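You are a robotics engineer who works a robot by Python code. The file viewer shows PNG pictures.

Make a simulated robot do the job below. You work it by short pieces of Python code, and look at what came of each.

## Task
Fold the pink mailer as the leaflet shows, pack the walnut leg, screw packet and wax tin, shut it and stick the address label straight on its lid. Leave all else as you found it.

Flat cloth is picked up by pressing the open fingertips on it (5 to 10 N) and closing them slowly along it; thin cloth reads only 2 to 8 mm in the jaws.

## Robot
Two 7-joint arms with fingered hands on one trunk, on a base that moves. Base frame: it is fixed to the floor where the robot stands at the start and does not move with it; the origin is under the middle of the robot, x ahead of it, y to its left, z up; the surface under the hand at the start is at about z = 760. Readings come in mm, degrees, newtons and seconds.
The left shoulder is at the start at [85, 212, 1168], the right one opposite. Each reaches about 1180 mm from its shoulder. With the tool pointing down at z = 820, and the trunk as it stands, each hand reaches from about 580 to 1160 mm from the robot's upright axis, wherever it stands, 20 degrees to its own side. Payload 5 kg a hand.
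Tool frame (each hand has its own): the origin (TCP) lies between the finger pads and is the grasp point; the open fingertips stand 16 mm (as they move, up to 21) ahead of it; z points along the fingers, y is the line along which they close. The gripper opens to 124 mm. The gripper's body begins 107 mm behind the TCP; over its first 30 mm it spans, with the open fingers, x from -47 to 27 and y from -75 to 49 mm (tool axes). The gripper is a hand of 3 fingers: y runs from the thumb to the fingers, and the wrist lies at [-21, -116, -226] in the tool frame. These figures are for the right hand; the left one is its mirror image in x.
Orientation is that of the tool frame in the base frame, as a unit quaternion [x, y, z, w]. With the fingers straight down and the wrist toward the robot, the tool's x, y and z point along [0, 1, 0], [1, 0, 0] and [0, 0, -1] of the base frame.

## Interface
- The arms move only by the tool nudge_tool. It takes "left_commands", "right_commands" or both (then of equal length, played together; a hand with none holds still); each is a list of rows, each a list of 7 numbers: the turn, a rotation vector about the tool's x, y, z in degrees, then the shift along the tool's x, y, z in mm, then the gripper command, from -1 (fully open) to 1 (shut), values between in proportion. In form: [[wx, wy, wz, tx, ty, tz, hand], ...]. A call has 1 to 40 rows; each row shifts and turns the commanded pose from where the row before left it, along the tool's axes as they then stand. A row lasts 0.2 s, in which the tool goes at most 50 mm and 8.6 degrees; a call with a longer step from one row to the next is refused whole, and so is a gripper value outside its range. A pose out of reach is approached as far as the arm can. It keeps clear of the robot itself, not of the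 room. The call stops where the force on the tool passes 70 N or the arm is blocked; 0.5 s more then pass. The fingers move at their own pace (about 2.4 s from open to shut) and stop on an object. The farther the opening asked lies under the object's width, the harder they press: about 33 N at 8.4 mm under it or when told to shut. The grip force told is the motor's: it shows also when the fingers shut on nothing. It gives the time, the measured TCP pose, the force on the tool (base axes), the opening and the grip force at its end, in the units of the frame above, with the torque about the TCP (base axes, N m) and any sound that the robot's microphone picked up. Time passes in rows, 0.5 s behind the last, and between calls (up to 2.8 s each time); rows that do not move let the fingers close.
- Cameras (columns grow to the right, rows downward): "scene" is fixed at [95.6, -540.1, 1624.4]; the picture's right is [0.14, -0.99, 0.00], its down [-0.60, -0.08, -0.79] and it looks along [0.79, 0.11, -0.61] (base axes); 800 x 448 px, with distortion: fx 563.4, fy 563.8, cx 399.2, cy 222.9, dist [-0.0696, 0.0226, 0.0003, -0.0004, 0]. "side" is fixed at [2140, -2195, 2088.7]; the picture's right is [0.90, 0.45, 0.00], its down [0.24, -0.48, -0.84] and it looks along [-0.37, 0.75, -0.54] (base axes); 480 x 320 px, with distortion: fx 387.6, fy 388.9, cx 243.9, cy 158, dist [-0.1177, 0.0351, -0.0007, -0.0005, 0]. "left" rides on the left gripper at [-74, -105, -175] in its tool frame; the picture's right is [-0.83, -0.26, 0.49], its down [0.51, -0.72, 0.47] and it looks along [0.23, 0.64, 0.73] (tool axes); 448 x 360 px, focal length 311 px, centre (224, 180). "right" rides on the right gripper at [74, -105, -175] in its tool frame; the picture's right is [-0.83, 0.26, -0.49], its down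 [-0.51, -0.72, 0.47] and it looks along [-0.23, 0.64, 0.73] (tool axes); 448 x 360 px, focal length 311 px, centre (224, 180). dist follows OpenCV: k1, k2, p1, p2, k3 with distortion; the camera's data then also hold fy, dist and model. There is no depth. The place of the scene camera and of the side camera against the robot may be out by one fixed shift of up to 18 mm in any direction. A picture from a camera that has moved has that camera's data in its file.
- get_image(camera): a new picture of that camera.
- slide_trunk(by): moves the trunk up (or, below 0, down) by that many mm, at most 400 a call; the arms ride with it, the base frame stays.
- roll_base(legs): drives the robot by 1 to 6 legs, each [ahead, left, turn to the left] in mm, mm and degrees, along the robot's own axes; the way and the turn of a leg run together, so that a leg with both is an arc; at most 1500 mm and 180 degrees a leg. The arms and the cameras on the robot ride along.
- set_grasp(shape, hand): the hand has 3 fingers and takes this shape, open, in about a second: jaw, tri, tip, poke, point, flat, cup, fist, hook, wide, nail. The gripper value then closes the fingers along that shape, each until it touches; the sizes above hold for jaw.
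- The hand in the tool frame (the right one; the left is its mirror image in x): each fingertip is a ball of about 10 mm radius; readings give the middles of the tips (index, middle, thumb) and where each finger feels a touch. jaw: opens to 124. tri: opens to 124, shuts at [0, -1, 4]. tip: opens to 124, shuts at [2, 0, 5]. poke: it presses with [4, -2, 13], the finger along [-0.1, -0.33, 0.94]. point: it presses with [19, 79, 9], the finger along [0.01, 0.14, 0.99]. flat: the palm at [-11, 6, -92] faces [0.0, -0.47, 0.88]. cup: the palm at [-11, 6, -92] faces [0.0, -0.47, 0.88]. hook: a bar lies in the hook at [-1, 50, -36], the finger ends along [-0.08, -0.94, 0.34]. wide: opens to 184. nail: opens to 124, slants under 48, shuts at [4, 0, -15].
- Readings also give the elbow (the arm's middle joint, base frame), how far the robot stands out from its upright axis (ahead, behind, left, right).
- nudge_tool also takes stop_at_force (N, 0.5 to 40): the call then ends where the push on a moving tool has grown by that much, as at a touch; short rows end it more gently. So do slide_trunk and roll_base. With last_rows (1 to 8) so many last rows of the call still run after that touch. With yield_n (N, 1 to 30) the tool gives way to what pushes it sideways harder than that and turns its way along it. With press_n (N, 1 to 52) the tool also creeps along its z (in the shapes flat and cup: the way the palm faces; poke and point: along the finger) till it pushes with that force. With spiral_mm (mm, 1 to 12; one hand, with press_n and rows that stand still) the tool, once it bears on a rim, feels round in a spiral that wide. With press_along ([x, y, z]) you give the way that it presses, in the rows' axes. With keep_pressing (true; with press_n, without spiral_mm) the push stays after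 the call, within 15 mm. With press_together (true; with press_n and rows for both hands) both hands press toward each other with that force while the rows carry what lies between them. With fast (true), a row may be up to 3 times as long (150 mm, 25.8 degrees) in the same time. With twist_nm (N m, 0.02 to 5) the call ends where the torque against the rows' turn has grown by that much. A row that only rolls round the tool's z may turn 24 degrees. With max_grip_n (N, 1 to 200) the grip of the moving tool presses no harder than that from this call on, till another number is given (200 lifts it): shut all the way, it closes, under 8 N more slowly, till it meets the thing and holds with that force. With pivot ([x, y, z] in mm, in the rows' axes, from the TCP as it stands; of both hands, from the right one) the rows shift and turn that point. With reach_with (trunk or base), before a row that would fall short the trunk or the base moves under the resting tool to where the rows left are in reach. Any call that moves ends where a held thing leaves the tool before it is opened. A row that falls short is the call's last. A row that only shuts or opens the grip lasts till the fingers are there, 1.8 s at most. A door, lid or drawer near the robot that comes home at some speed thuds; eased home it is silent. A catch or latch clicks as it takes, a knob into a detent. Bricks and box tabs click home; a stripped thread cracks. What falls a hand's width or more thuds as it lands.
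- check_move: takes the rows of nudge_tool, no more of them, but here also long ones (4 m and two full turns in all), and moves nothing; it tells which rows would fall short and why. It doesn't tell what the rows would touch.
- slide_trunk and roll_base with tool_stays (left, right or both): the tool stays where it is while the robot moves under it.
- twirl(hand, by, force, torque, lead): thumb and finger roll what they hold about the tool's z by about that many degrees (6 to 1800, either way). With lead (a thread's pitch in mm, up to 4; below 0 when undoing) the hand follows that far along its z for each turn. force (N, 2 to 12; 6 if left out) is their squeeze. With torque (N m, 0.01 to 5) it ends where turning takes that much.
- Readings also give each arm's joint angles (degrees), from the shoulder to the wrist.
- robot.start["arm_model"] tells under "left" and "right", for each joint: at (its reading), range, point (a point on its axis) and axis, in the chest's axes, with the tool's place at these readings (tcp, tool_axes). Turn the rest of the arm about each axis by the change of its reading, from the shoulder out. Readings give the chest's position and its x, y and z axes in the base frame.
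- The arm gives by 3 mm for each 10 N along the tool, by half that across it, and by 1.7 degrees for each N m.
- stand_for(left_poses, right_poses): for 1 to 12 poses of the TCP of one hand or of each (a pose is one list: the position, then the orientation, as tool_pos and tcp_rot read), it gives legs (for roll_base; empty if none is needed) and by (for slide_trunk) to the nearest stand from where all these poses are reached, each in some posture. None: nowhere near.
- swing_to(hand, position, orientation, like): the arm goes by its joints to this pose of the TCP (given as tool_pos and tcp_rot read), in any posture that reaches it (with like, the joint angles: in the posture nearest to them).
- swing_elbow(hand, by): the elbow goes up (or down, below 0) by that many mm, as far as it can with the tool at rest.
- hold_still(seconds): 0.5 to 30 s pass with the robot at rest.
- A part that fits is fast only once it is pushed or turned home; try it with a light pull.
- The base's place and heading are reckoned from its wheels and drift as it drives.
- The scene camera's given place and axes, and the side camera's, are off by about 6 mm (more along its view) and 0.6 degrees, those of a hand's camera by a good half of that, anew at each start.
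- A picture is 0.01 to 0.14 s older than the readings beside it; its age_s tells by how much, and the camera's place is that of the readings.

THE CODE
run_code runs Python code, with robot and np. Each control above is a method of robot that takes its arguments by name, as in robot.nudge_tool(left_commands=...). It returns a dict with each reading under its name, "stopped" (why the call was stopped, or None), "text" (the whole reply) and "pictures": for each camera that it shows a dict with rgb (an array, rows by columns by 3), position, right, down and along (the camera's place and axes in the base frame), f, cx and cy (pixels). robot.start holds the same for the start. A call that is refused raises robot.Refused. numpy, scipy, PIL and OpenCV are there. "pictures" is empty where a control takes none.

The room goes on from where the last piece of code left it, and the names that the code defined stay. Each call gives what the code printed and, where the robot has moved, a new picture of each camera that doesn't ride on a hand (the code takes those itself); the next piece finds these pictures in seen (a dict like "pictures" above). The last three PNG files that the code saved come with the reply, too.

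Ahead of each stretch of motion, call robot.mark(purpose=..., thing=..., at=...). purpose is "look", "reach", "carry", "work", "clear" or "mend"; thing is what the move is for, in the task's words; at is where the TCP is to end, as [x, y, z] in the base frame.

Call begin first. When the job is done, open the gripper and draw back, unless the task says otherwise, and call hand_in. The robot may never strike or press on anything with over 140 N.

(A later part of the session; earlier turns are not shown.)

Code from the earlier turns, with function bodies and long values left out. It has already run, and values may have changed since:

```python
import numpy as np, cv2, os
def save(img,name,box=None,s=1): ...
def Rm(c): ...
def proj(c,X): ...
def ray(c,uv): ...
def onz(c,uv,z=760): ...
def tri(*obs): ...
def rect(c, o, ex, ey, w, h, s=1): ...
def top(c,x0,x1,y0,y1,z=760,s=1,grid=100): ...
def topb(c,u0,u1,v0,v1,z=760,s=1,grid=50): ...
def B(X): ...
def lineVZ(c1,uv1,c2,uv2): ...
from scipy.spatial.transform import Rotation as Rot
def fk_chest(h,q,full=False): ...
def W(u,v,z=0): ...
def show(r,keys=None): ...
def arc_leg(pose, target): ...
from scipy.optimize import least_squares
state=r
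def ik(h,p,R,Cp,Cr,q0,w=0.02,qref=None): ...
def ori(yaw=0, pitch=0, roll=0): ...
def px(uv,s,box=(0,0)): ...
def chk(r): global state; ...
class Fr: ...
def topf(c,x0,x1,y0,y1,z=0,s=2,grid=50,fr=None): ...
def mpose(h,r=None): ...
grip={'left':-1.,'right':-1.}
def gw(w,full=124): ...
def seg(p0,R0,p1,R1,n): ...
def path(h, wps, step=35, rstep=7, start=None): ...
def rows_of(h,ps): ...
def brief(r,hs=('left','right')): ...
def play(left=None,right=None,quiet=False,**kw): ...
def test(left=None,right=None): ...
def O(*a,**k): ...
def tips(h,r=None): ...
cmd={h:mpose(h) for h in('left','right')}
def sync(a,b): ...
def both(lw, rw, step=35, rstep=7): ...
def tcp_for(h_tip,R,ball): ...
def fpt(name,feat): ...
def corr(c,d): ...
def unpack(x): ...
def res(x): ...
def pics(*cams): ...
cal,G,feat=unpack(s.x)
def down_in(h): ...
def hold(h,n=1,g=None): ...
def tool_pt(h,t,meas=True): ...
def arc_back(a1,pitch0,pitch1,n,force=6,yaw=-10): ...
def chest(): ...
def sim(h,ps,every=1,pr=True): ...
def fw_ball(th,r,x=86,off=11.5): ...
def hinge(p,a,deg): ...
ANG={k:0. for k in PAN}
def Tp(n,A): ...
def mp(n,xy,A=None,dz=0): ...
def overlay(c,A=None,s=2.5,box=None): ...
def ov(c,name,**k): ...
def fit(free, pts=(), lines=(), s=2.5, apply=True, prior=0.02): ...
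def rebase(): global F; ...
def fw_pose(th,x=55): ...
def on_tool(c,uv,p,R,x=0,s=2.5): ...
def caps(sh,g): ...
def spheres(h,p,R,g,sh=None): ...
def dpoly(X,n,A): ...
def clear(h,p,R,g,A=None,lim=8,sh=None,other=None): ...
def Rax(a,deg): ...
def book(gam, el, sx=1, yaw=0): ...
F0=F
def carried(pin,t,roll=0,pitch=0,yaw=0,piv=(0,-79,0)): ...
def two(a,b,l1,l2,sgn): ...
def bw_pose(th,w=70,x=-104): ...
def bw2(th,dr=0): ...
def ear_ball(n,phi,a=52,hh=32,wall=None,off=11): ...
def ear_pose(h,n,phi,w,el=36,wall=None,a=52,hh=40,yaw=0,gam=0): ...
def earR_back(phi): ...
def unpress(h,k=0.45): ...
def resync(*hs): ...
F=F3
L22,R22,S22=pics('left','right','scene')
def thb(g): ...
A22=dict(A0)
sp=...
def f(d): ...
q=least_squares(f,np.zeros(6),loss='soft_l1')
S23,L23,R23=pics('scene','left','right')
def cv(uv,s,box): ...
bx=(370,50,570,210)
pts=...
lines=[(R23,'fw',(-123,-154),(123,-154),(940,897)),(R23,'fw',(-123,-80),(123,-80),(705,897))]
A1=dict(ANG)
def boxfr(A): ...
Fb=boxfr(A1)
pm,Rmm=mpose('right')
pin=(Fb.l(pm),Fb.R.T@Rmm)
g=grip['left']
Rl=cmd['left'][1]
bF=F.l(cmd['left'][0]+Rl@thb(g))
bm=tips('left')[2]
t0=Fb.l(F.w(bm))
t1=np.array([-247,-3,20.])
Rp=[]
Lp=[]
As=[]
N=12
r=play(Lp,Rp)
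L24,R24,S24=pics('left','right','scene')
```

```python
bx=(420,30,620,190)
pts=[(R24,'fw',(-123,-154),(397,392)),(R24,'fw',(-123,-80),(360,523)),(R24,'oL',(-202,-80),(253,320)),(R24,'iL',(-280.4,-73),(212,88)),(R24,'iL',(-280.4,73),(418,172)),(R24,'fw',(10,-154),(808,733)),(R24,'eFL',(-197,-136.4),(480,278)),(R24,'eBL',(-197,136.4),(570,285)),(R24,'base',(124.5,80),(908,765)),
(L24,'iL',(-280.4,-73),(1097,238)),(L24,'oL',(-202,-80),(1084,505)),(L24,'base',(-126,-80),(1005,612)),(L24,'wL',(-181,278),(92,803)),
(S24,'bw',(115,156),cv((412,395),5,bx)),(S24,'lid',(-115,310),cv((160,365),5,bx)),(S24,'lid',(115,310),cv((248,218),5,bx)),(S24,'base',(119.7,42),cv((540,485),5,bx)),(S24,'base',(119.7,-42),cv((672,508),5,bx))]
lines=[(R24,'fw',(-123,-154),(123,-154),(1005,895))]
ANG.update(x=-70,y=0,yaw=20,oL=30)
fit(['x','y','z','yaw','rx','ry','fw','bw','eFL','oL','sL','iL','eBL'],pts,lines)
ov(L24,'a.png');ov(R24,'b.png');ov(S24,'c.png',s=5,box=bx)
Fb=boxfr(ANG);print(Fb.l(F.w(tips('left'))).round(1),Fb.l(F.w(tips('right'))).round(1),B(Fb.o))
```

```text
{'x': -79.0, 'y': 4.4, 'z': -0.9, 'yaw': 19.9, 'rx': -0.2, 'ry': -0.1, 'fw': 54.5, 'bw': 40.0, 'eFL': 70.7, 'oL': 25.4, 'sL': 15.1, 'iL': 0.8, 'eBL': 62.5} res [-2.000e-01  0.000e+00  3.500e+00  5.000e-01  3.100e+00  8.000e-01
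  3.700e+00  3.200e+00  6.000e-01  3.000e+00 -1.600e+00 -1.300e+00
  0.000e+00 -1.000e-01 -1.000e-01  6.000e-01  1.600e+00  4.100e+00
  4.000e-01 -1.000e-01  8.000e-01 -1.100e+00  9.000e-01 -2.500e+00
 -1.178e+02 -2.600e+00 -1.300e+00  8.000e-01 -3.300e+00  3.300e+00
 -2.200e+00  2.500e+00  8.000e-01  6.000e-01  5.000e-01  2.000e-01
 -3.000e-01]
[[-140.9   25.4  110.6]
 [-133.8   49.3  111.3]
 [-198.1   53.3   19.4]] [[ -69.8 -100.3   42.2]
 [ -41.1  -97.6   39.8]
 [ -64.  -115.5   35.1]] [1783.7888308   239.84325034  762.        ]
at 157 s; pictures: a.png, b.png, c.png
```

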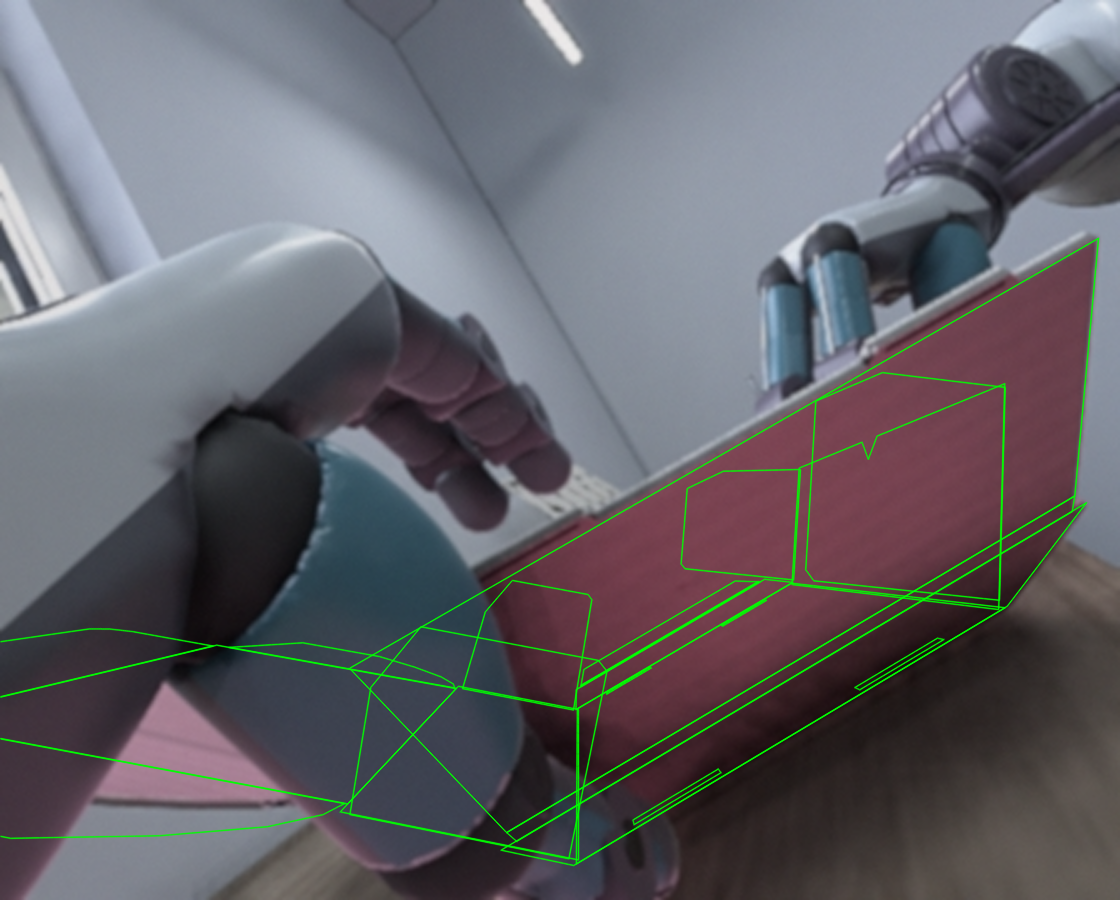

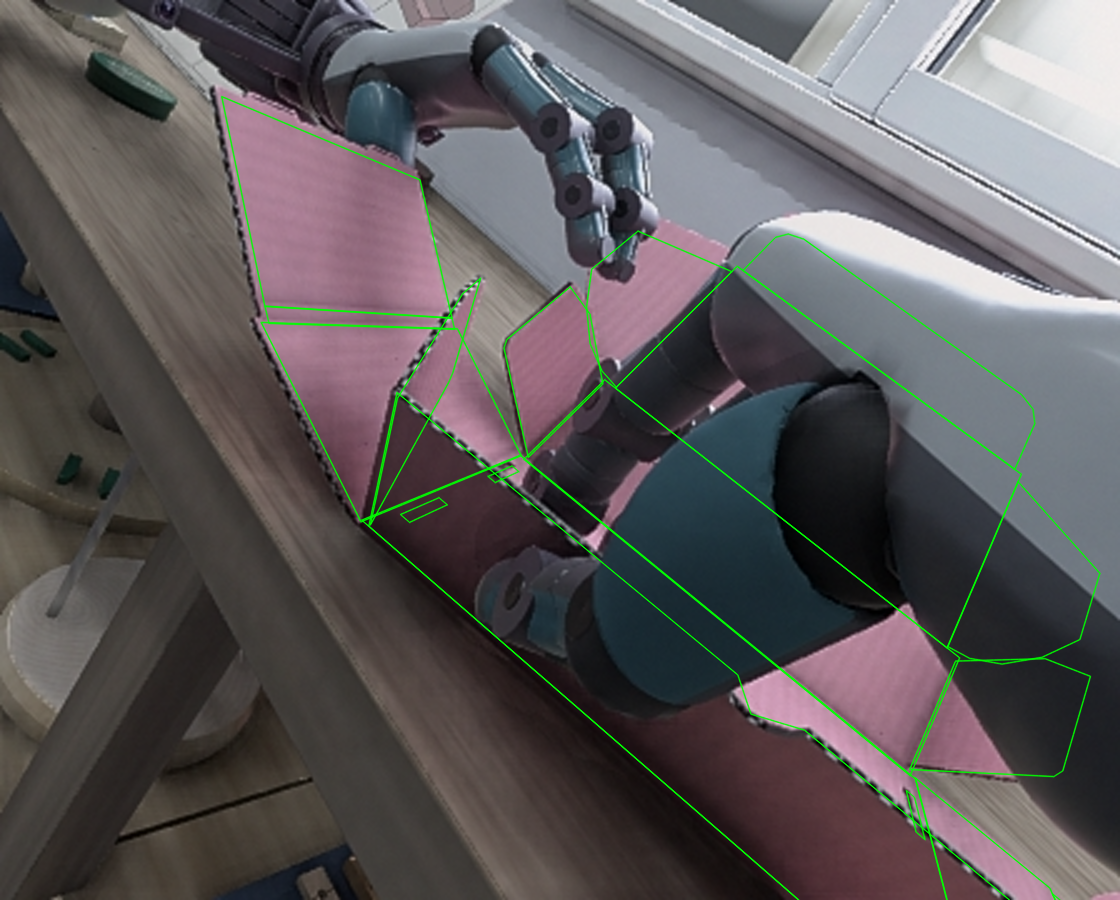

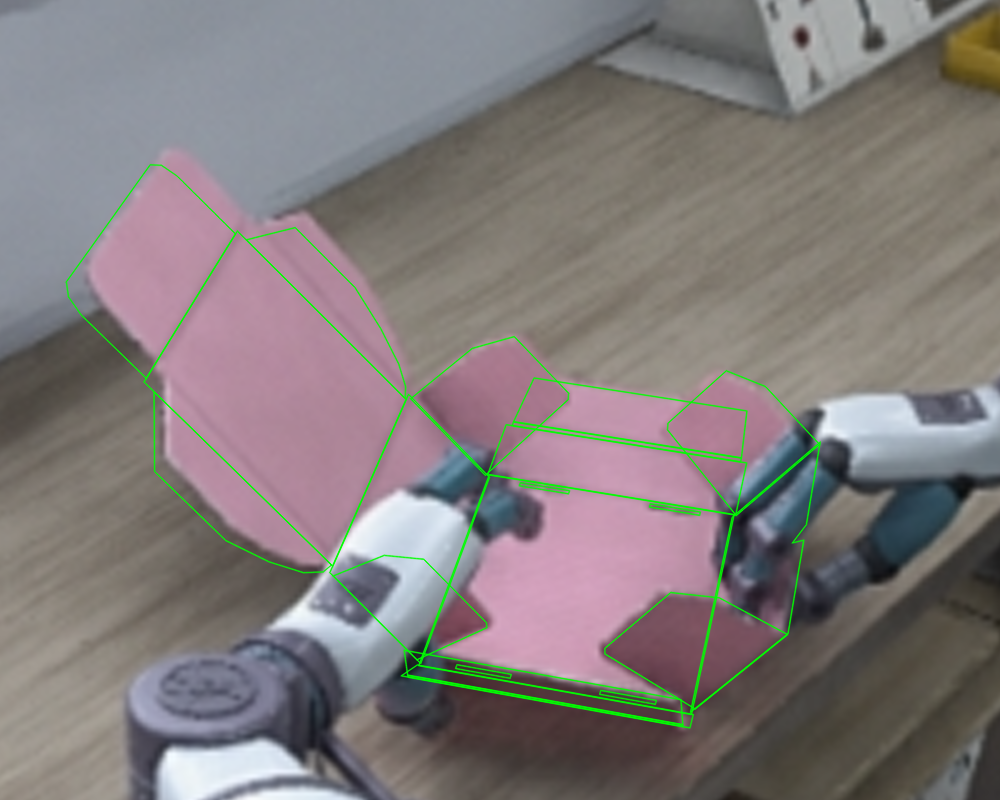

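```python
pts=[p for p in pts if p[1]!='wL']
ANG.update(z=0,rx=0,ry=0)
fit(['x','y','yaw','fw','bw','eFL','oL','sL','iL','eBL'],pts,lines)
ANG['bw']=44
F4=F;rebase();print(F.o,F.ang)
Rl=cmd['left'][1];g=grip['left'];print((F.R.T@Rl).round(2),F.l(cmd['left'][0]+Rl@thb(g)).round(1))
def flap2d(al,ph,r,off):
    # left flap: point r along the inner wall, offset off on its outer side -> (X,z)
    a=np.radians(al);b=np.radians(al+ph/2);c=np.radians(al+ph)
    d=lambda t:np.array([-np.cos(t),np.sin(t)])
    p=np.array([-126,-1.])+76*d(a)+6*d(b)+r*d(c)
    return p+off*np.array([-np.sin(c),-np.cos(c)])
Lp=[];As=[]
seq=[(26,16,20,50,-104,57),(27,17,40,45,-100,57),(37,22,45,38,-96,57),(49,25,45,32,-93,56),(61,25,45,27,-90,55),(73,25,45,25,-90,54),(85,25,45,25,-90,53),(96,25,45,25,-90,52)]
for al,ph,rr_,Y,yw,pt in seq:
    X,z=flap2d(al,ph,rr_,11.5);R=O(yw,pt);Lp.append((tcp_for(thb(g),R,(X,Y,z)),R,g));A=dict(ANG,oL=al,sL=ph/2,iL=ph/2)
    print(al,round(X),round(z),clear('left',*Lp[-1],A,lim=10,other=('right',)+cmd['right']+(1,)))
test(Lp)
# later holds
def wingL(be,el=15,s=175,X=-158):
    Rx=Rax((1,0,0),be-90);return (F.w(np.array([X,79,-1])+Rx@np.array([0,0,s])),F.R@Rx@F.R.T@book(0,el,1))
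_=sim('left',[wingL(b)+(0,) for b in(44,60,75,90)])
for el in(10,20,30):
    _=sim('right',[(F.w([x,0,35]),book(0,el,-1),0) for x in(200,140,85)])
```

```text
{'x': -80.5, 'y': 6.1, 'yaw': 20.4, 'fw': 53.6, 'bw': 43.6, 'eFL': 70.8, 'oL': 24.4, 'sL': 16.7, 'iL': 0.9, 'eBL': 64.5} res [ 0.   0.4  4.4 -0.6  2.6  0.5  3.5  2.5  0.1  1.5 -1.5 -1.4  0.4 -1.6
  0.2 -0.8  0.8  1.2  0.7 -1.6  1.4 -0.6 -0.7 -2.8 -1.1 -0.3 -0.2  0.
  0.  -0.6 -0.2  0.3 -0.5 -0.  -0.1]
[1632.84657723 -753.86414689  762.        ] -10.308661061081601
[[ 0.31  0.52  0.8 ]
 [ 0.95 -0.17 -0.26]
 [ 0.    0.84 -0.54]] [-197.1   50.8   20. ]
26 -222 41 {'thumb/iL': -2}
27 -235 57 {'thumb/iL': -2}
37 -224 82 {'thumb/iL': -1}
49 -202 102 {'thumb/iL': -1}
61 -179 115 {'thumb/iL': -1}
73 -154 124 {'thumb/iL': -1}
85 -127 127 {'thumb/iL': -1}
96 -103 125 {'thumb/iL': -1}
check(8 rows): every row is in reach
left fingertips at the last pose, as now bent (base frame): [[1603.0, -732.0, 972.0], [1607.0, -707.0, 972.0], [1536.0, -710.0, 886.0]]
0 [135, 45, -138, 106, 163, 10, 60] 0.0 elbow [-718.0, 74.0, 507.0] wrist [-381.0, 152.0, 230.0]
1 [139, 44, -143, 116, 161, 29, 51] 0.0 elbow [-715.0, 70.0, 532.0] wrist [-381.0, 85.0, 241.0]
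2 [139, 42, -144, 123, 157, 46, 42] 0.0 elbow [-704.0, 73.0, 534.0] wrist [-381.0, 22.0, 234.0]
3 [136, 40, -145, 129, 151, 64, 32] 0.0 elbow [-679.0, 82.0, 518.0] wrist [-381.0, -37.0, 212.0]
0 [66, 31, -11, 46, 113, -92, -13] 0.0 elbow [128.0, -435.0, 131.0] wrist [426.0, -116.0, 53.0]
1 [59, 30, -10, 60, 113, -86, -7] 0.0 elbow [105.0, -472.0, 94.0] wrist [366.0, -116.0, 53.0]
2 [53, 29, -10, 70, 112, -81, -3] 0.0 elbow [85.0, -496.0, 71.0] wrist [311.0, -116.0, 53.0]
0 [65, 34, -14, 54, 110, -87, -14] 0.0 elbow [142.0, -459.0, 136.0] wrist [419.0, -116.0, 92.0]
1 [59, 34, -14, 66, 110, -81, -8] 0.0 elbow [125.0, -491.0, 108.0] wrist [359.0, -116.0, 92.0]
2 [54, 34, -14, 75, 109, -77, -4] 0.0 elbow [109.0, -513.0, 88.0] wrist [304.0, -116.0, 92.0]
0 [64, 38, -18, 61, 107, -82, -14] 0.0 elbow [156.0, -481.0, 145.0] wrist [406.0, -116.0, 129.0]
1 [59, 38, -18, 73, 106, -76, -8] 0.0 elbow [143.0, -510.0, 123.0] wrist [346.0, -116.0, 129.0]
2 [55, 38, -18, 81, 104, -72, -4] 0.0 elbow [131.0, -528.0, 107.0] wrist [291.0, -116.0, 129.0]
at 157 s; pictures: scene, side
```

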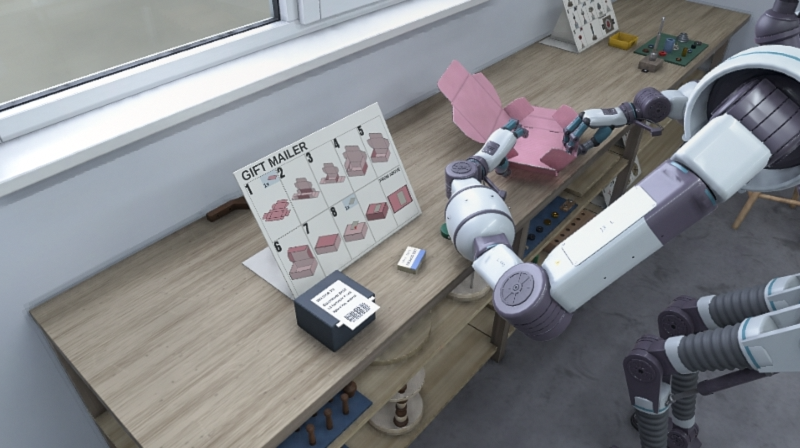

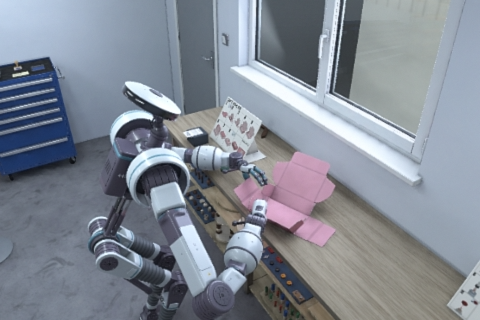

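```python
for h in('left','right'): print(h,[j['range'] for j in robot.start['arm_model'][h]['joints']] if 'joints' in robot.start['arm_model'][h] else robot.start['arm_model'][h])
F5=F
F=Fr(F5.o,F5.ang-25)
print(F.l(np.array(state['chest position'])) if 'chest position' in state else list(state))
R0=O(-90,52);p0=tcp_for(thb(g),R0,(-103,25,125))
for el in(0,15,30):
    print('el',el)
    ps=path('left',[(p0,R0),(F.w([-260,90,200]),wingL(70,el)[1]),wingL(44,el,X=-230),wingL(44,el),wingL(67,el),wingL(90,el)])
    _=sim('left',ps,6)
for el in(15,30):
    _=sim('right',[(F.w([x,0,35]),book(0,el,-1),0) for x in(170,85)])
F=F5
```

```text
left {'at': [60.18, 37.11, 0.21, 132.55, 41.19, -114.98, 26.6], 'range': [[-66.0, 170.0], [-23.0, 147.0], [-147.0, 147.0], [2.0, 144.0], [-164.0, 164.0], [-115.0, 115.0], [-172.0, 172.0]], 'point': [[20.0, 127.9, 0.0], [20.0, 211.7, 0.0], [119.3, 298.3, -56.9], [368.8, 500.5, -158.5], [384.6, 459.2, -19.6], [353.7, 337.3, 253.1], [405.0, 337.3, 233.4]], 'axis': [[0.0, -1.0, 0.0], [0.4973, 0.0, 0.8676], [-0.6919, -0.6034, 0.3965], [0.5254, -0.7974, -0.2968], [0.1029, 0.4058, -0.9081], [-0.161, -0.8942, -0.4178], [-0.9332, 0.0001, 0.3593]], 'slides': [False, False, False, False, False, False, False], 'tcp': [571.2, 316.0, 123.0], 'tool_axes': [[0.0001, 1.0, 0.0], [0.8486, 0.0, 0.529], [0.529, -0.0001, -0.8486]]}
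right {'at': [51.87, 24.47, -6.18, 132.44, 22.65, -109.89, 21.99], 'range': [[-66.0, 170.0], [-23.0, 147.0], [-147.0, 147.0], [2.0, 144.0], [-164.0, 164.0], [-115.0, 115.0], [-172.0, 172.0]], 'point': [[20.0, -128.0, 0.0], [20.0, -211.7, 0.0], [122.7, -271.2, -80.7], [385.8, -406.4, -241.8], [419.9, -365.3, -106.1], [418.7, -259.6, 175.0], [470.0, -259.6, 155.2]], 'axis': [[0.0, -1.0, 0.0], [-0.6175, 0.0, -0.7866], [0.7159, -0.4143, -0.562], [-0.2574, -0.9049, 0.339], [-0.0041, 0.3519, 0.936], [0.1345, -0.9273, 0.3492], [0.9332, 0.0, -0.3595]], 'slides': [False, False, False, False, False, False, False], 'tcp': [636.2, -238.3, 44.8], 'tool_axes': [[0.0001, 1.0, 0.0002], [0.8487, -0.0002, 0.5289], [0.5289, 0.0001, -0.8487]]}
[-159.95167582 -619.42863631  451.7       ]
el 0
0 [59, 42, -44, 99, 141, -45, -90] 0.0 elbow [-666.0, -384.0, 128.0] wrist [-405.0, -26.0, 120.0]
6 [74, 37, -52, 94, 140, -42, -69] 0.0 elbow [-630.0, -295.0, 173.0] wrist [-346.0, 44.0, 206.0]
12 [72, 46, -55, 96, 153, -29, -42] 0.0 elbow [-685.0, -331.0, 194.0] wrist [-412.0, 18.0, 184.0]
18 [80, 56, -68, 102, 163, -14, -9] 0.0 elbow [-744.0, -351.0, 266.0] wrist [-463.0, -15.0, 198.0]
24 [105, 52, -98, 91, 163, -15, 31] 0.0 elbow [-720.0, -278.0, 354.0] wrist [-467.0, 52.0, 202.0]
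30 [107, 42, -102, 84, 161, -13, 40] 0.0 elbow [-656.0, -221.0, 351.0] wrist [-383.0, 88.0, 189.0]
36 [74, 47, -63, 101, 144, -4, 10] 0.0 elbow [-694.0, -334.0, 203.0] wrist [-383.0, -21.0, 161.0]
37 [67, 46, -54, 103, 141, -6, 4] 0.0 elbow [-687.0, -359.0, 170.0] wrist [-383.0, -37.0, 153.0]
el 15
0 [59, 42, -44, 99, 141, -45, -90] 0.0 elbow [-666.0, -384.0, 128.0] wrist [-405.0, -26.0, 120.0]
6 [75, 38, -54, 95, 139, -40, -67] 0.0 elbow [-637.0, -294.0, 181.0] wrist [-346.0, 39.0, 214.0]
12 [81, 50, -64, 100, 146, -23, -32] 0.0 elbow [-709.0, -318.0, 245.0] wrist [-414.0, 11.0, 219.0]
18 [107, 59, -97, 104, 152, -11, 10] 0.0 elbow [-757.0, -318.0, 379.0] wrist [-467.0, -6.0, 257.0]
24 [120, 44, -117, 81, 162, -27, 37] 0.0 elbow [-671.0, -221.0, 430.0] wrist [-459.0, 119.0, 241.0]
30 [120, 40, -115, 85, 159, -17, 37] 0.0 elbow [-644.0, -202.0, 424.0] wrist [-381.0, 102.0, 237.0]
36 [101, 53, -94, 107, 137, 7, 18] 0.0 elbow [-724.0, -289.0, 336.0] wrist [-381.0, -37.0, 212.0]
el 30
0 [59, 42, -44, 99, 141, -45, -90] 0.0 elbow [-666.0, -384.0, 128.0] wrist [-405.0, -26.0, 120.0]
6 [76, 39, -55, 96, 137, -38, -65] 0.0 elbow [-643.0, -291.0, 190.0] wrist [-345.0, 35.0, 222.0]
12 [91, 52, -75, 102, 137, -19, -22] 0.0 elbow [-721.0, -301.0, 298.0] wrist [-406.0, 7.0, 252.0]
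18 [129, 55, -119, 104, 138, -11, 26] 0.0 elbow [-739.0, -289.0, 473.0] wrist [-452.0, 5.0, 308.0]
24 [126, 39, -122, 76, 153, -37, 40] 0.0 elbow [-636.0, -197.0, 468.0] wrist [-442.0, 156.0, 283.0]
30 [128, 35, -124, 81, 151, -26, 43] 0.0 elbow [-607.0, -180.0, 480.0] wrist [-364.0, 134.0, 284.0]
36 [138, 43, -137, 110, 140, 18, 30] 0.0 elbow [-666.0, -228.0, 530.0] wrist [-364.0, -37.0, 268.0]
0 [34, 42, -3, 90, 116, -53, 2] 0.0 elbow [374.0, -558.0, 89.0] wrist [393.0, -116.0, 73.0]
1 [34, 40, -9, 97, 110, -45, 8] 0.0 elbow [357.0, -556.0, 75.0] wrist [308.0, -116.0, 73.0]
0 [35, 52, -11, 96, 106, -45, 8] 0.0 elbow [426.0, -556.0, 145.0] wrist [376.0, -116.0, 129.0]
1 [37, 49, -17, 103, 95, -39, 19] 0.0 elbow [410.0, -542.0, 129.0] wrist [291.0, -116.0, 129.0]
at 157 s; pictures: none, as the robot has not moved
```

```python
up_=list(Lp)
A2=dict(ANG,oL=48,sL=18,iL=2)
def wpt(be,s,off=0): # (Y,z) of a point on the back wall/lid, off>0 behind it
    b=np.radians(be);return np.array([79,-1.])+s*np.array([np.cos(b),np.sin(b)])+off*np.array([np.sin(b),-np.cos(b)])
Rb=book(20,15,1);print((F.R.T@Rb).round(2))
gB=gw(60);fU=np.array([16,41,5.]) if (F.R.T@Rb)[2,0]>0 else np.array([-9,41,5.])
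Y,z=wpt(44,180,20)
pre=tcp_for(fU,Rb,(-235,Y,z));print(F.l(pre))
R1=O(-90,58)
back=path('left',[(tcp_for(thb(g),R1,(-190,30,128)),R1,g),(F.w([-262,95,178]),Rot.from_matrix(R1).as_matrix()@Rot.from_rotvec(0.4*Rot.from_matrix(R1.T@Rb).as_rotvec()).as_matrix(),gw(76)),(pre,Rb,gB)],step=36,rstep=8,start=up_[-1])
for i,a in enumerate(back): print(i,F.l(a[0]).round(),clear('left',*a,A2,lim=12))
test(up_+back);o=sim('left',up_+back,4)
print(F.l(F0.w([-349,41,0])),F.l(F0.w([-354,186,272])),F.l(F0.w([-370,-80,0])))
```

```text
[[-0.24 -0.09  0.97]
 [-0.34  0.94 -0.  ]
 [-0.91 -0.33 -0.26]]
[-238.38914785  180.76875273  116.32175523]
0 [-102.   27.  173.] {}
1 [-133.   28.  175.] {'thumb/iL': 10}
2 [-164.   30.  178.] {'thumb/iL': -3}
3 [-180.   41.  178.] {'thumb/iL': -4}
4 [-196.   52.  178.] {'thumb/iL': 1}
5 [-213.   62.  178.] {}
6 [-229.   73.  178.] {}
7 [-246.   84.  178.] {}
8 [-262.   95.  178.] {}
9 [-259.  105.  171.] {}
10 [-257.  114.  164.] {}
11 [-254.  124.  157.] {}
12 [-252.  133.  151.] {}
13 [-249.  143.  144.] {}
14 [-246.  152.  137.] {}
15 [-244.  162.  130.] {}
16 [-241.  171.  123.] {}
17 [-238.  181.  116.] {}
check(26 rows): every row is in reach
left fingertips at the last pose, as now bent (base frame): [[1442.0, -479.0, 867.0], [1435.0, -487.0, 844.0], [1429.0, -586.0, 896.0]]
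0 [51, 47, -39, 104, 144, -41, -93] 0.0 elbow [-817.0, -98.0, 132.0] wrist [-435.0, 125.0, 115.0]
4 [62, 53, -53, 119, 138, -10, -81] 0.0 elbow [-832.0, -55.0, 190.0] wrist [-401.0, 48.0, 198.0]
8 [74, 50, -65, 117, 139, -4, -78] 0.0 elbow [-791.0, -12.0, 216.0] wrist [-352.0, 48.0, 212.0]
12 [50, 54, -40, 120, 150, -9, -81] 0.0 elbow [-867.0, -100.0, 173.0] wrist [-450.0, 51.0, 190.0]
16 [40, 59, -30, 123, 163, 0, -67] 0.0 elbow [-915.0, -136.0, 192.0] wrist [-511.0, 47.0, 188.0]
20 [51, 62, -45, 122, 163, 17, -38] 0.0 elbow [-905.0, -99.0, 222.0] wrist [-488.0, 44.0, 181.0]
24 [101, 65, -102, 120, 163, 32, 7] 0.0 elbow [-864.0, -0.0, 358.0] wrist [-459.0, 58.0, 190.0]
25 [117, 61, -121, 119, 163, 34, 22] 0.0 elbow [-835.0, 27.0, 411.0] wrist [-451.0, 65.0, 194.0]
[-443.12105502  227.86023351    0.        ] [-389.06706005  362.50111002  272.        ] [-511.2512627   125.68257058    0.        ]
at 157 s; pictures: scene, side
```

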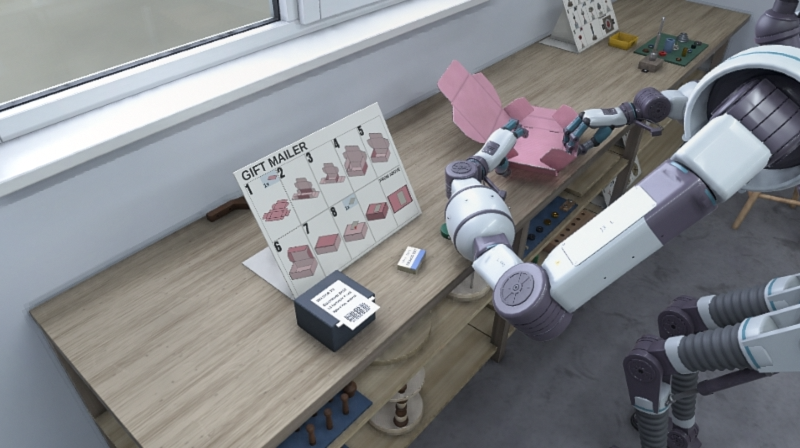

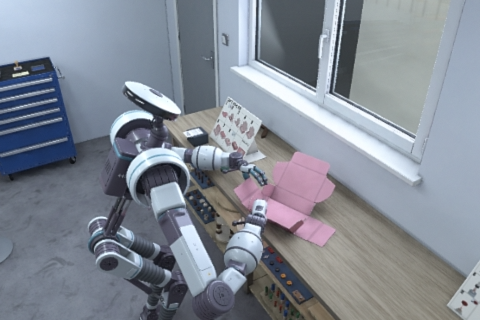

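```python
for gam,el,yw in[(0,5,0),(0,15,0),(0,0,-10),(-10,10,-10),(0,10,-20)]:
    Rb=book(gam,el,1,yw);fU=np.array([-9,41,5.])
    Y,z=wpt(44,180,20);pre=tcp_for(fU,Rb,(-235,Y,z))
    back=path('left',[(tcp_for(thb(g),R1,(-190,30,132)),R1,g),(F.w([-255,100,178]),R1@Rot.from_rotvec(0.45*Rot.from_matrix(R1.T@Rb).as_rotvec()).as_matrix(),gw(76)),(pre,Rb,gB),(tcp_for(fU,Rb,(-158,Y,z)),Rb,gB),(F.w([-158,79,175]),book(0,el,1,yw/2),gB)],step=36,rstep=8,start=up_[-1])
    print(gam,el,yw);o=sim('left',up_+back,7)
```

```text
0 5 0
0 [51, 47, -39, 104, 144, -41, -93] 0.0 elbow [-817.0, -98.0, 132.0] wrist [-435.0, 125.0, 115.0]
7 [83, 48, -74, 115, 139, 0, -76] 0.0 elbow [-762.0, 18.0, 244.0] wrist [-320.0, 46.0, 219.0]
14 [42, 52, -30, 119, 157, -11, -78] 0.0 elbow [-875.0, -134.0, 148.0] wrist [-478.0, 62.0, 170.0]
21 [36, 47, -27, 113, 163, 5, -45] 0.0 elbow [-858.0, -169.0, 108.0] wrist [-480.0, 62.0, 110.0]
28 [46, 43, -40, 117, 163, 25, -33] 0.0 elbow [-805.0, -129.0, 97.0] wrist [-387.0, 14.0, 137.0]
30 [46, 44, -42, 126, 163, 33, -34] 0.0 elbow [-812.0, -128.0, 103.0] wrist [-384.0, -37.0, 173.0]
0 15 0
0 [51, 47, -39, 104, 144, -41, -93] 0.0 elbow [-817.0, -98.0, 132.0] wrist [-435.0, 125.0, 115.0]
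7 [83, 48, -74, 115, 139, 0, -76] 0.0 elbow [-762.0, 18.0, 244.0] wrist [-320.0, 46.0, 219.0]
14 [44, 55, -33, 120, 156, -7, -77] 0.0 elbow [-883.0, -123.0, 168.0] wrist [-478.0, 55.0, 183.0]
21 [45, 56, -39, 117, 163, 15, -41] 0.0 elbow [-884.0, -119.0, 172.0] wrist [-479.0, 58.0, 146.0]
28 [71, 54, -68, 121, 163, 37, -20] 0.0 elbow [-824.0, -30.0, 219.0] wrist [-385.0, 14.0, 176.0]
30 [79, 56, -77, 129, 163, 46, -17] 0.0 elbow [-821.0, -8.0, 254.0] wrist [-381.0, -37.0, 213.0]
0 0 -10
0 [51, 47, -39, 104, 144, -41, -93] 0.0 elbow [-817.0, -98.0, 132.0] wrist [-435.0, 125.0, 115.0]
7 [83, 48, -74, 115, 139, 0, -76] 0.0 elbow [-762.0, 18.0, 244.0] wrist [-320.0, 46.0, 219.0]
14 [45, 54, -32, 117, 158, -15, -77] 0.0 elbow [-874.0, -121.0, 160.0] wrist [-479.0, 78.0, 172.0]
21 [40, 49, -29, 108, 163, -8, -40] 0.0 elbow [-859.0, -150.0, 122.0] wrist [-496.0, 102.0, 97.0]
28 [46, 44, -39, 113, 162, 11, -28] 0.0 elbow [-810.0, -127.0, 103.0] wrist [-403.0, 46.0, 117.0]
30 [44, 44, -40, 123, 161, 22, -29] 0.0 elbow [-815.0, -137.0, 99.0] wrist [-393.0, -17.0, 154.0]
-10 10 -10
0 [51, 47, -39, 104, 144, -41, -93] 0.0 elbow [-817.0, -98.0, 132.0] wrist [-435.0, 125.0, 115.0]
7 [83, 48, -74, 115, 139, 0, -76] 0.0 elbow [-762.0, 18.0, 244.0] wrist [-320.0, 46.0, 219.0]
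14 [44, 55, -32, 117, 159, -13, -76] 0.0 elbow [-886.0, -122.0, 172.0] wrist [-491.0, 79.0, 178.0]
21 [44, 51, -35, 105, 163, -4, -37] 0.0 elbow [-862.0, -125.0, 144.0] wrist [-494.0, 117.0, 94.0]
28 [64, 54, -60, 126, 163, 33, -23] 0.0 elbow [-835.0, -52.0, 197.0] wrist [-393.0, -17.0, 193.0]
0 10 -20
0 [51, 47, -39, 104, 144, -41, -93] 0.0 elbow [-817.0, -98.0, 132.0] wrist [-435.0, 125.0, 115.0]
7 [83, 48, -74, 115, 139, 0, -76] 0.0 elbow [-762.0, 18.0, 244.0] wrist [-320.0, 46.0, 219.0]
14 [50, 59, -38, 117, 160, -13, -71] 0.0 elbow [-891.0, -99.0, 202.0] wrist [-491.0, 89.0, 190.0]
21 [59, 59, -52, 103, 163, -10, -21] 0.0 elbow [-875.0, -71.0, 218.0] wrist [-507.0, 155.0, 120.0]
28 [68, 56, -64, 124, 163, 26, -20] 0.0 elbow [-840.0, -40.0, 222.0] wrist [-400.0, 4.0, 193.0]
at 157 s; pictures: none, as the robot has not moved
```

```python
Rb=book(0,8,1,0);fU=np.array([-9,41,5.])
Y,z=wpt(44,180,20);pre=tcp_for(fU,Rb,(-238,Y,z))
back=path('left',[(tcp_for(thb(g),R1,(-200,30,134)),R1,g),(F.w([-255,100,182]),R1@Rot.from_rotvec(0.45*Rot.from_matrix(R1.T@Rb).as_rotvec()).as_matrix(),gw(76)),(pre,Rb,gB)],step=38,rstep=8.2,start=up_[-1])
for i,a in enumerate(back): 
    c_=clear('left',*a,A2,lim=10)
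    if c_: print(i,c_)
robot.mark(purpose='work',thing='pink mailer (raise the left side wall)',at=up_[-1][0].tolist())
pr=(cmd['right'][0]+F.R@np.array([0,1.5,-1.5]),cmd['right'][1],1)
r=play(up_,[pr])
L25,R25,S25=pics('left','right','scene')
if not r['stopped']:
    robot.mark(purpose='reach',thing='pink mailer (lid wing, to hold the back wall up)',at=pre.tolist())
    r=play(back)
L26,R26,S26=pics('left','right','scene')
ov(R25,'a.png',A=dict(ANG,oL=96,sL=22,iL=3));ov(L26,'b.png',A=A2);ov(R26,'c.png',A=A2)
```

```text
1 {'thumb/iL': 9}
2 {'thumb/iL': -2}
3 {'thumb/iL': 0}
4 {'thumb/iL': 6}
>> left_touch: [-, -, [0.6, -53.2, 12.9]]
>> right_touch: [[13.2, 5.6, 5.5], [-11.7, -3.4, 1.7], [9.2, 1.9, 1.2]]
left pos [-71.2  26.5 171.3] cmd [-71.4  25.  171.2] rot err 0.3 F [-0.8 -0.2 -1.2] w 88.5 gf 0.0 q [85, 49, -76, 116, 127, 1, -63]
right pos [ -54.4 -107.7   39.3] cmd [ -54.9 -106.9   37.4] rot err 0.4 F [ 1.3 -0.6  5.5] w 2.8 gf 32.9 q [32, 61, -29, 129, 56, -21, -6]
>> right_touch: [[12.5, 6.0, 5.4], [-11.9, -3.4, 1.9], [10.2, 1.7, 0.9]]
left pos [-245.9  180.3  101.1] cmd [-244.2  181.4  101.4] rot err 0.1 F [-0.1  0.1 -0.8] w 59.3 gf 0.1 q [48, 55, -43, 113, 149, 17, -11]
right pos [ -54.1 -107.5   39.4] cmd [ -54.9 -106.9   37.4] rot err 0.5 F [0.8 0.  6.1] w 2.5 gf 33.4 q [32, 61, -29, 129, 56, -21, -6]
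at 162 s; pictures: scene, side, a.png, b.png, c.png
```

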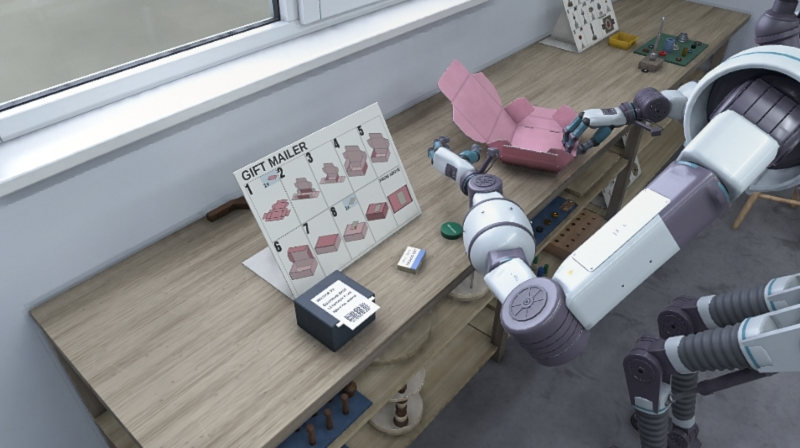

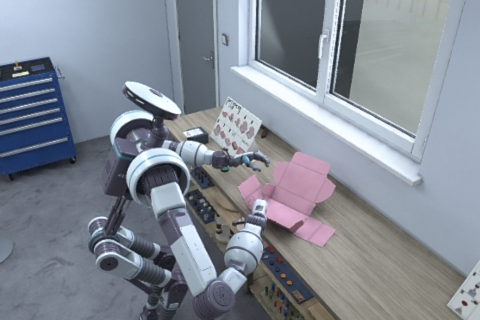

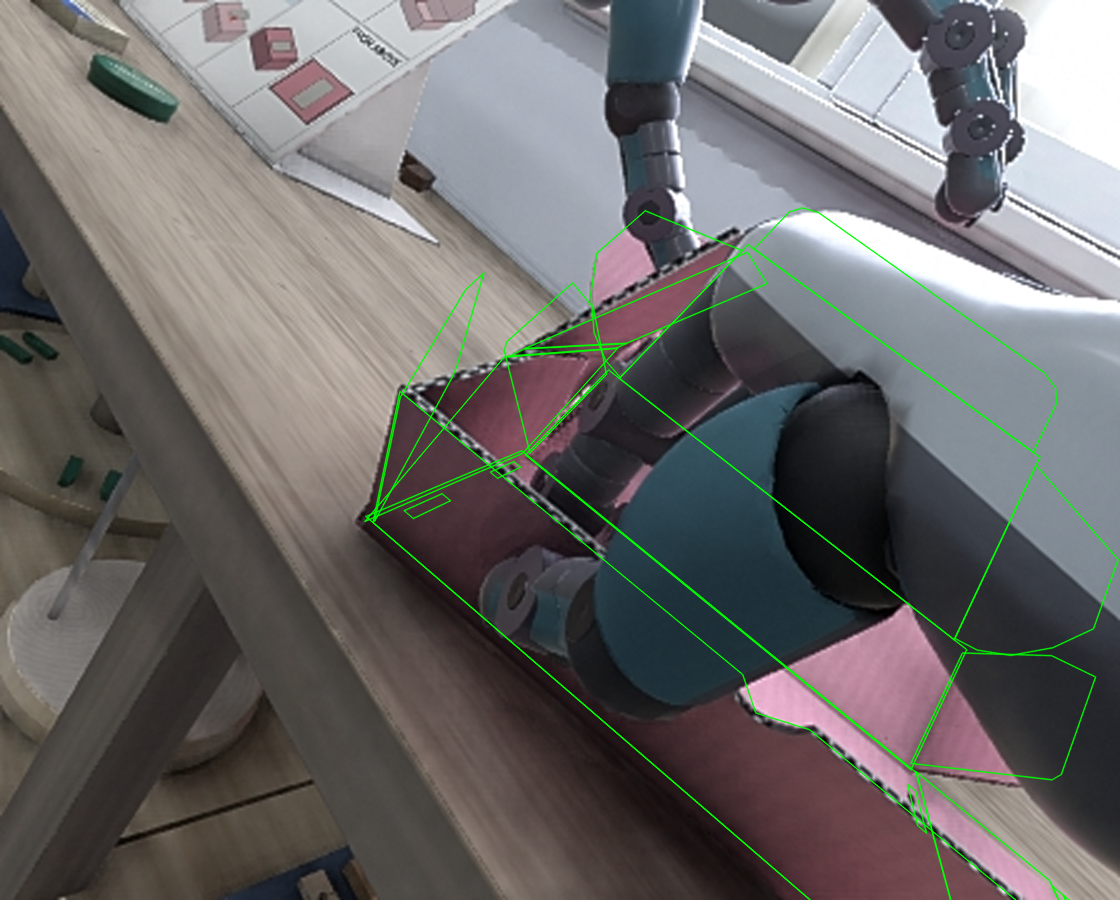

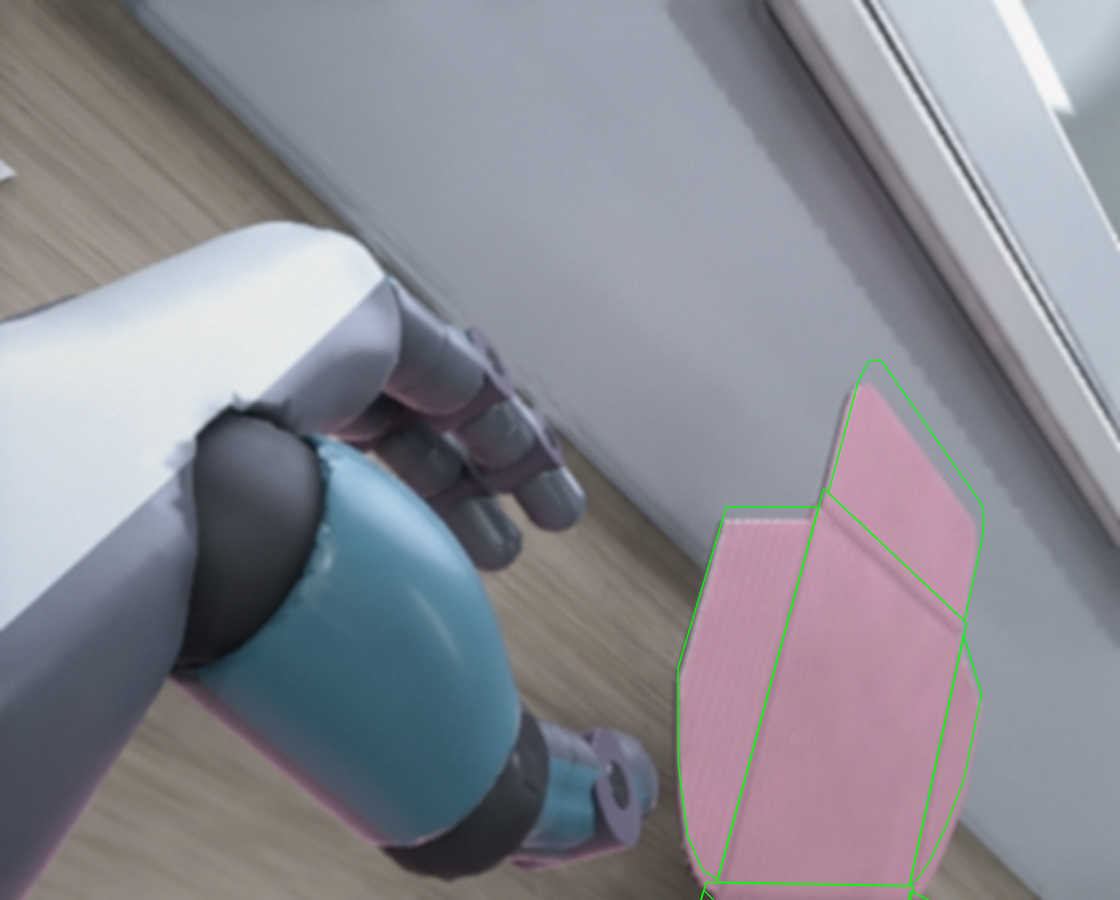

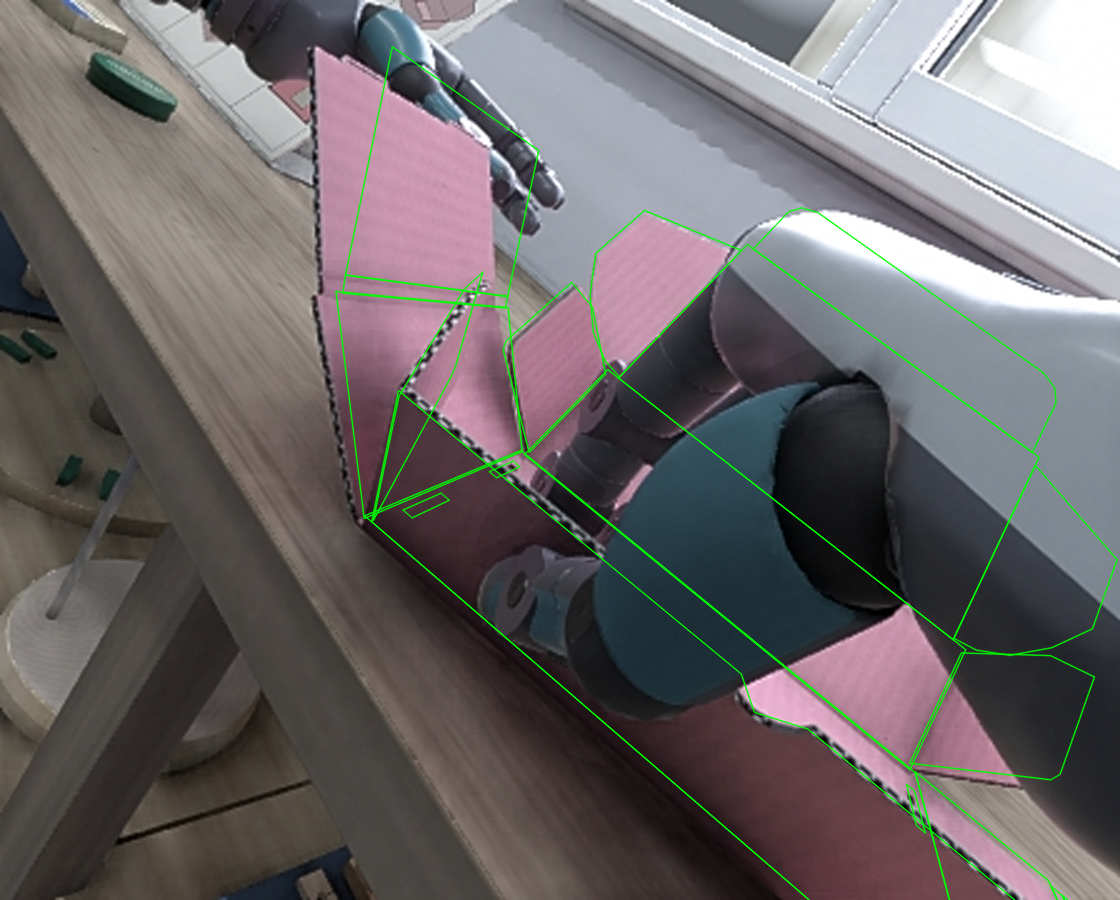

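```python
def fUg(w): return np.array([-9,w/2+11,5.])
def Rw(gam): return F.R@Rax((1,0,0),-gam)@F.R.T@book(0,8,1,0)
Y,z=wpt(44,180,20)
P1=path('left',[(tcp_for(fUg(60),Rw(8),(-156,Y,z)),Rw(8),gw(60))],step=30)
for be,gam,w,off in[(48,14,50,13),(55,19,40,12),(62,22,30,12),(68,22,20,12)]:
    Y,z=wpt(be,180,off);P1.append((tcp_for(fUg(w),Rw(gam),(-156,Y,z)),Rw(gam),gw(w)))
def wingT(be,s=171,X=-160): 
    Y,z=wpt(be,s,0);return (F.w([X,Y,z]),Rw(90-be))
print(F.l(P1[-1][0]),F.l(wingT(68)[0]))
P1+=[wingT(68)+(gw(8),),wingT(68)+(1,),wingT(68)+(1,)]
P2=[wingT(b,171-0.5)+(1,) for b in(73,79,85,90)]
A2.update(oL=42,sL=13,iL=1)
for i,(a,be) in enumerate(zip(P1+P2,[43]*(len(P1)-7)+[48,55,62,68,68,68,68,73,79,85,90])): print(i,be,clear('left',*a,dict(A2,bw=be),lim=6))
test(P1+P2)
```

```text
[-162.20389825  135.0065594   161.64630334] [-160.          143.05772747  157.54843913]
0 43 {}
1 43 {'index/wL': 4}
2 43 {'index/wL': 1}
3 48 {'index/wL': -2}
4 55 {'index/wL': -3, 'middle/wL': 5}
5 62 {'index/wL': -2, 'middle/wL': 1}
6 68 {'index/wL': -2, 'middle/wL': -1}
7 68 {'index/wL': 1, 'middle/wL': 2, 'thumb/wL': 3}
8 68 {'index/wL': -3, 'middle/wL': -2, 'thumb/wL': -1}
9 68 {'index/wL': -3, 'middle/wL': -2, 'thumb/wL': -1}
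10 73 {'index/wL': -3, 'middle/wL': -2, 'thumb/wL': -1}
11 79 {'index/wL': -3, 'middle/wL': -2, 'thumb/wL': -1}
12 85 {'index/wL': -3, 'middle/wL': -2, 'thumb/wL': -1}
13 90 {'index/wL': -3, 'middle/wL': -2, 'thumb/wL': -1}
check(14 rows): every row is in reach
left fingertips at the last pose, as now bent (base frame): [[1503.0, -609.0, 939.0], [1499.0, -609.0, 915.0], [1486.0, -688.0, 930.0]]
at 162 s; pictures: scene, side
```

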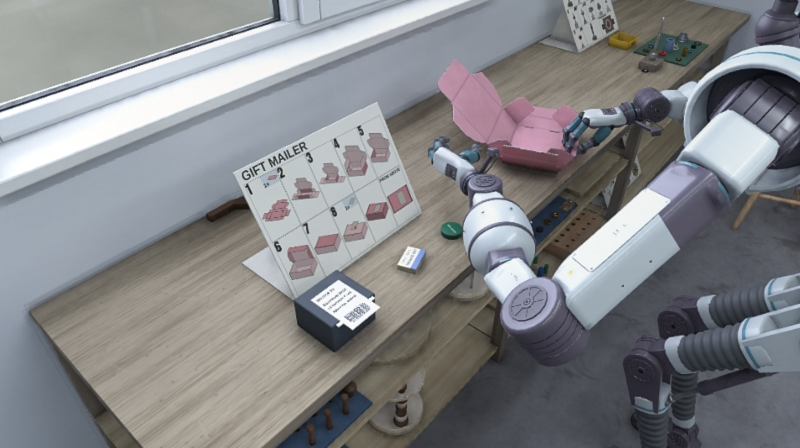

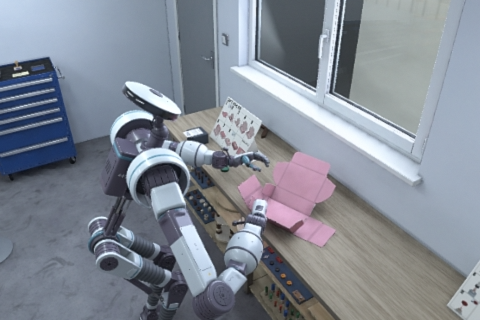

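```python
Y,z=wpt(44,180,25)
P1[:3]=path('left',[(tcp_for(fUg(60),Rw(8),(-156,Y,z)),Rw(8),gw(60),3)],step=32)
robot.mark(purpose='reach',thing='pink mailer (lid wing, to hold the back wall up)',at=P1[-1][0].tolist())
r=play(P1,max_grip_n=25)
if not r['stopped'] and r['left_grip_force']>10:
    robot.mark(purpose='work',thing='pink mailer (hold the back wall upright)',at=P2[-1][0].tolist())
    r=play(P2)
print(tips('left').round(1))
L27,R27,S27=pics('left','right','scene')
ANG.update(A2);ANG.update(bw=90,eBL=85)
ov(L27,'a.png');ov(R27,'b.png');ov(S27,'c.png',s=5,box=bx)
```

```text
>> left_touch: [[-8.6, 6.9, 1.7], [15.7, 4.8, 5.3], [0.0, 4.0, -0.1]]
>> right_touch: [[13.2, 5.2, 4.2], [-11.9, -3.0, 1.3], [10.4, 2.4, 0.6]]
left pos [-161.6  143.8  158.3] cmd [-160.   143.1  157.5] rot err 0.8 F [-1.   1.4 -0.5] w 12.0 gf 25.1 q [113, 56, -113, 120, 163, 37, 25]
right pos [ -54.2 -107.4   39.4] cmd [ -54.9 -106.9   37.4] rot err 0.5 F [ 0.9 -0.4  5.8] w 2.2 gf 32.8 q [32, 62, -29, 129, 56, -21, -6]
>> left_touch: [[-8.6, 6.4, 2.2], [15.7, 5.6, 5.7], [-1.1, 2.5, 0.8]]
>> right_touch: [[13.5, 5.8, 4.1], [-12.4, -2.9, 1.8], [10.5, 1.9, 1.0]]
left pos [-161.1   81.4  171. ] cmd [-160.    79.   169.5] rot err 0.9 F [-1.3  2.5  3.2] w 10.3 gf 24.8 q [107, 54, -114, 127, 144, 54, 16]
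right pos [ -54.3 -107.5   39.5] cmd [ -54.9 -106.9   37.4] rot err 0.5 F [ 0.9 -1.6  5.7] w 2.2 gf 33.0 q [32, 61, -29, 129, 56, -21, -6]
[[-158.4   96.4  178.9]
 [-158.2   94.2  156. ]
 [-159.3   77.5  171.9]]
at 167 s; pictures: scene, side, a.png, b.png, c.png
```

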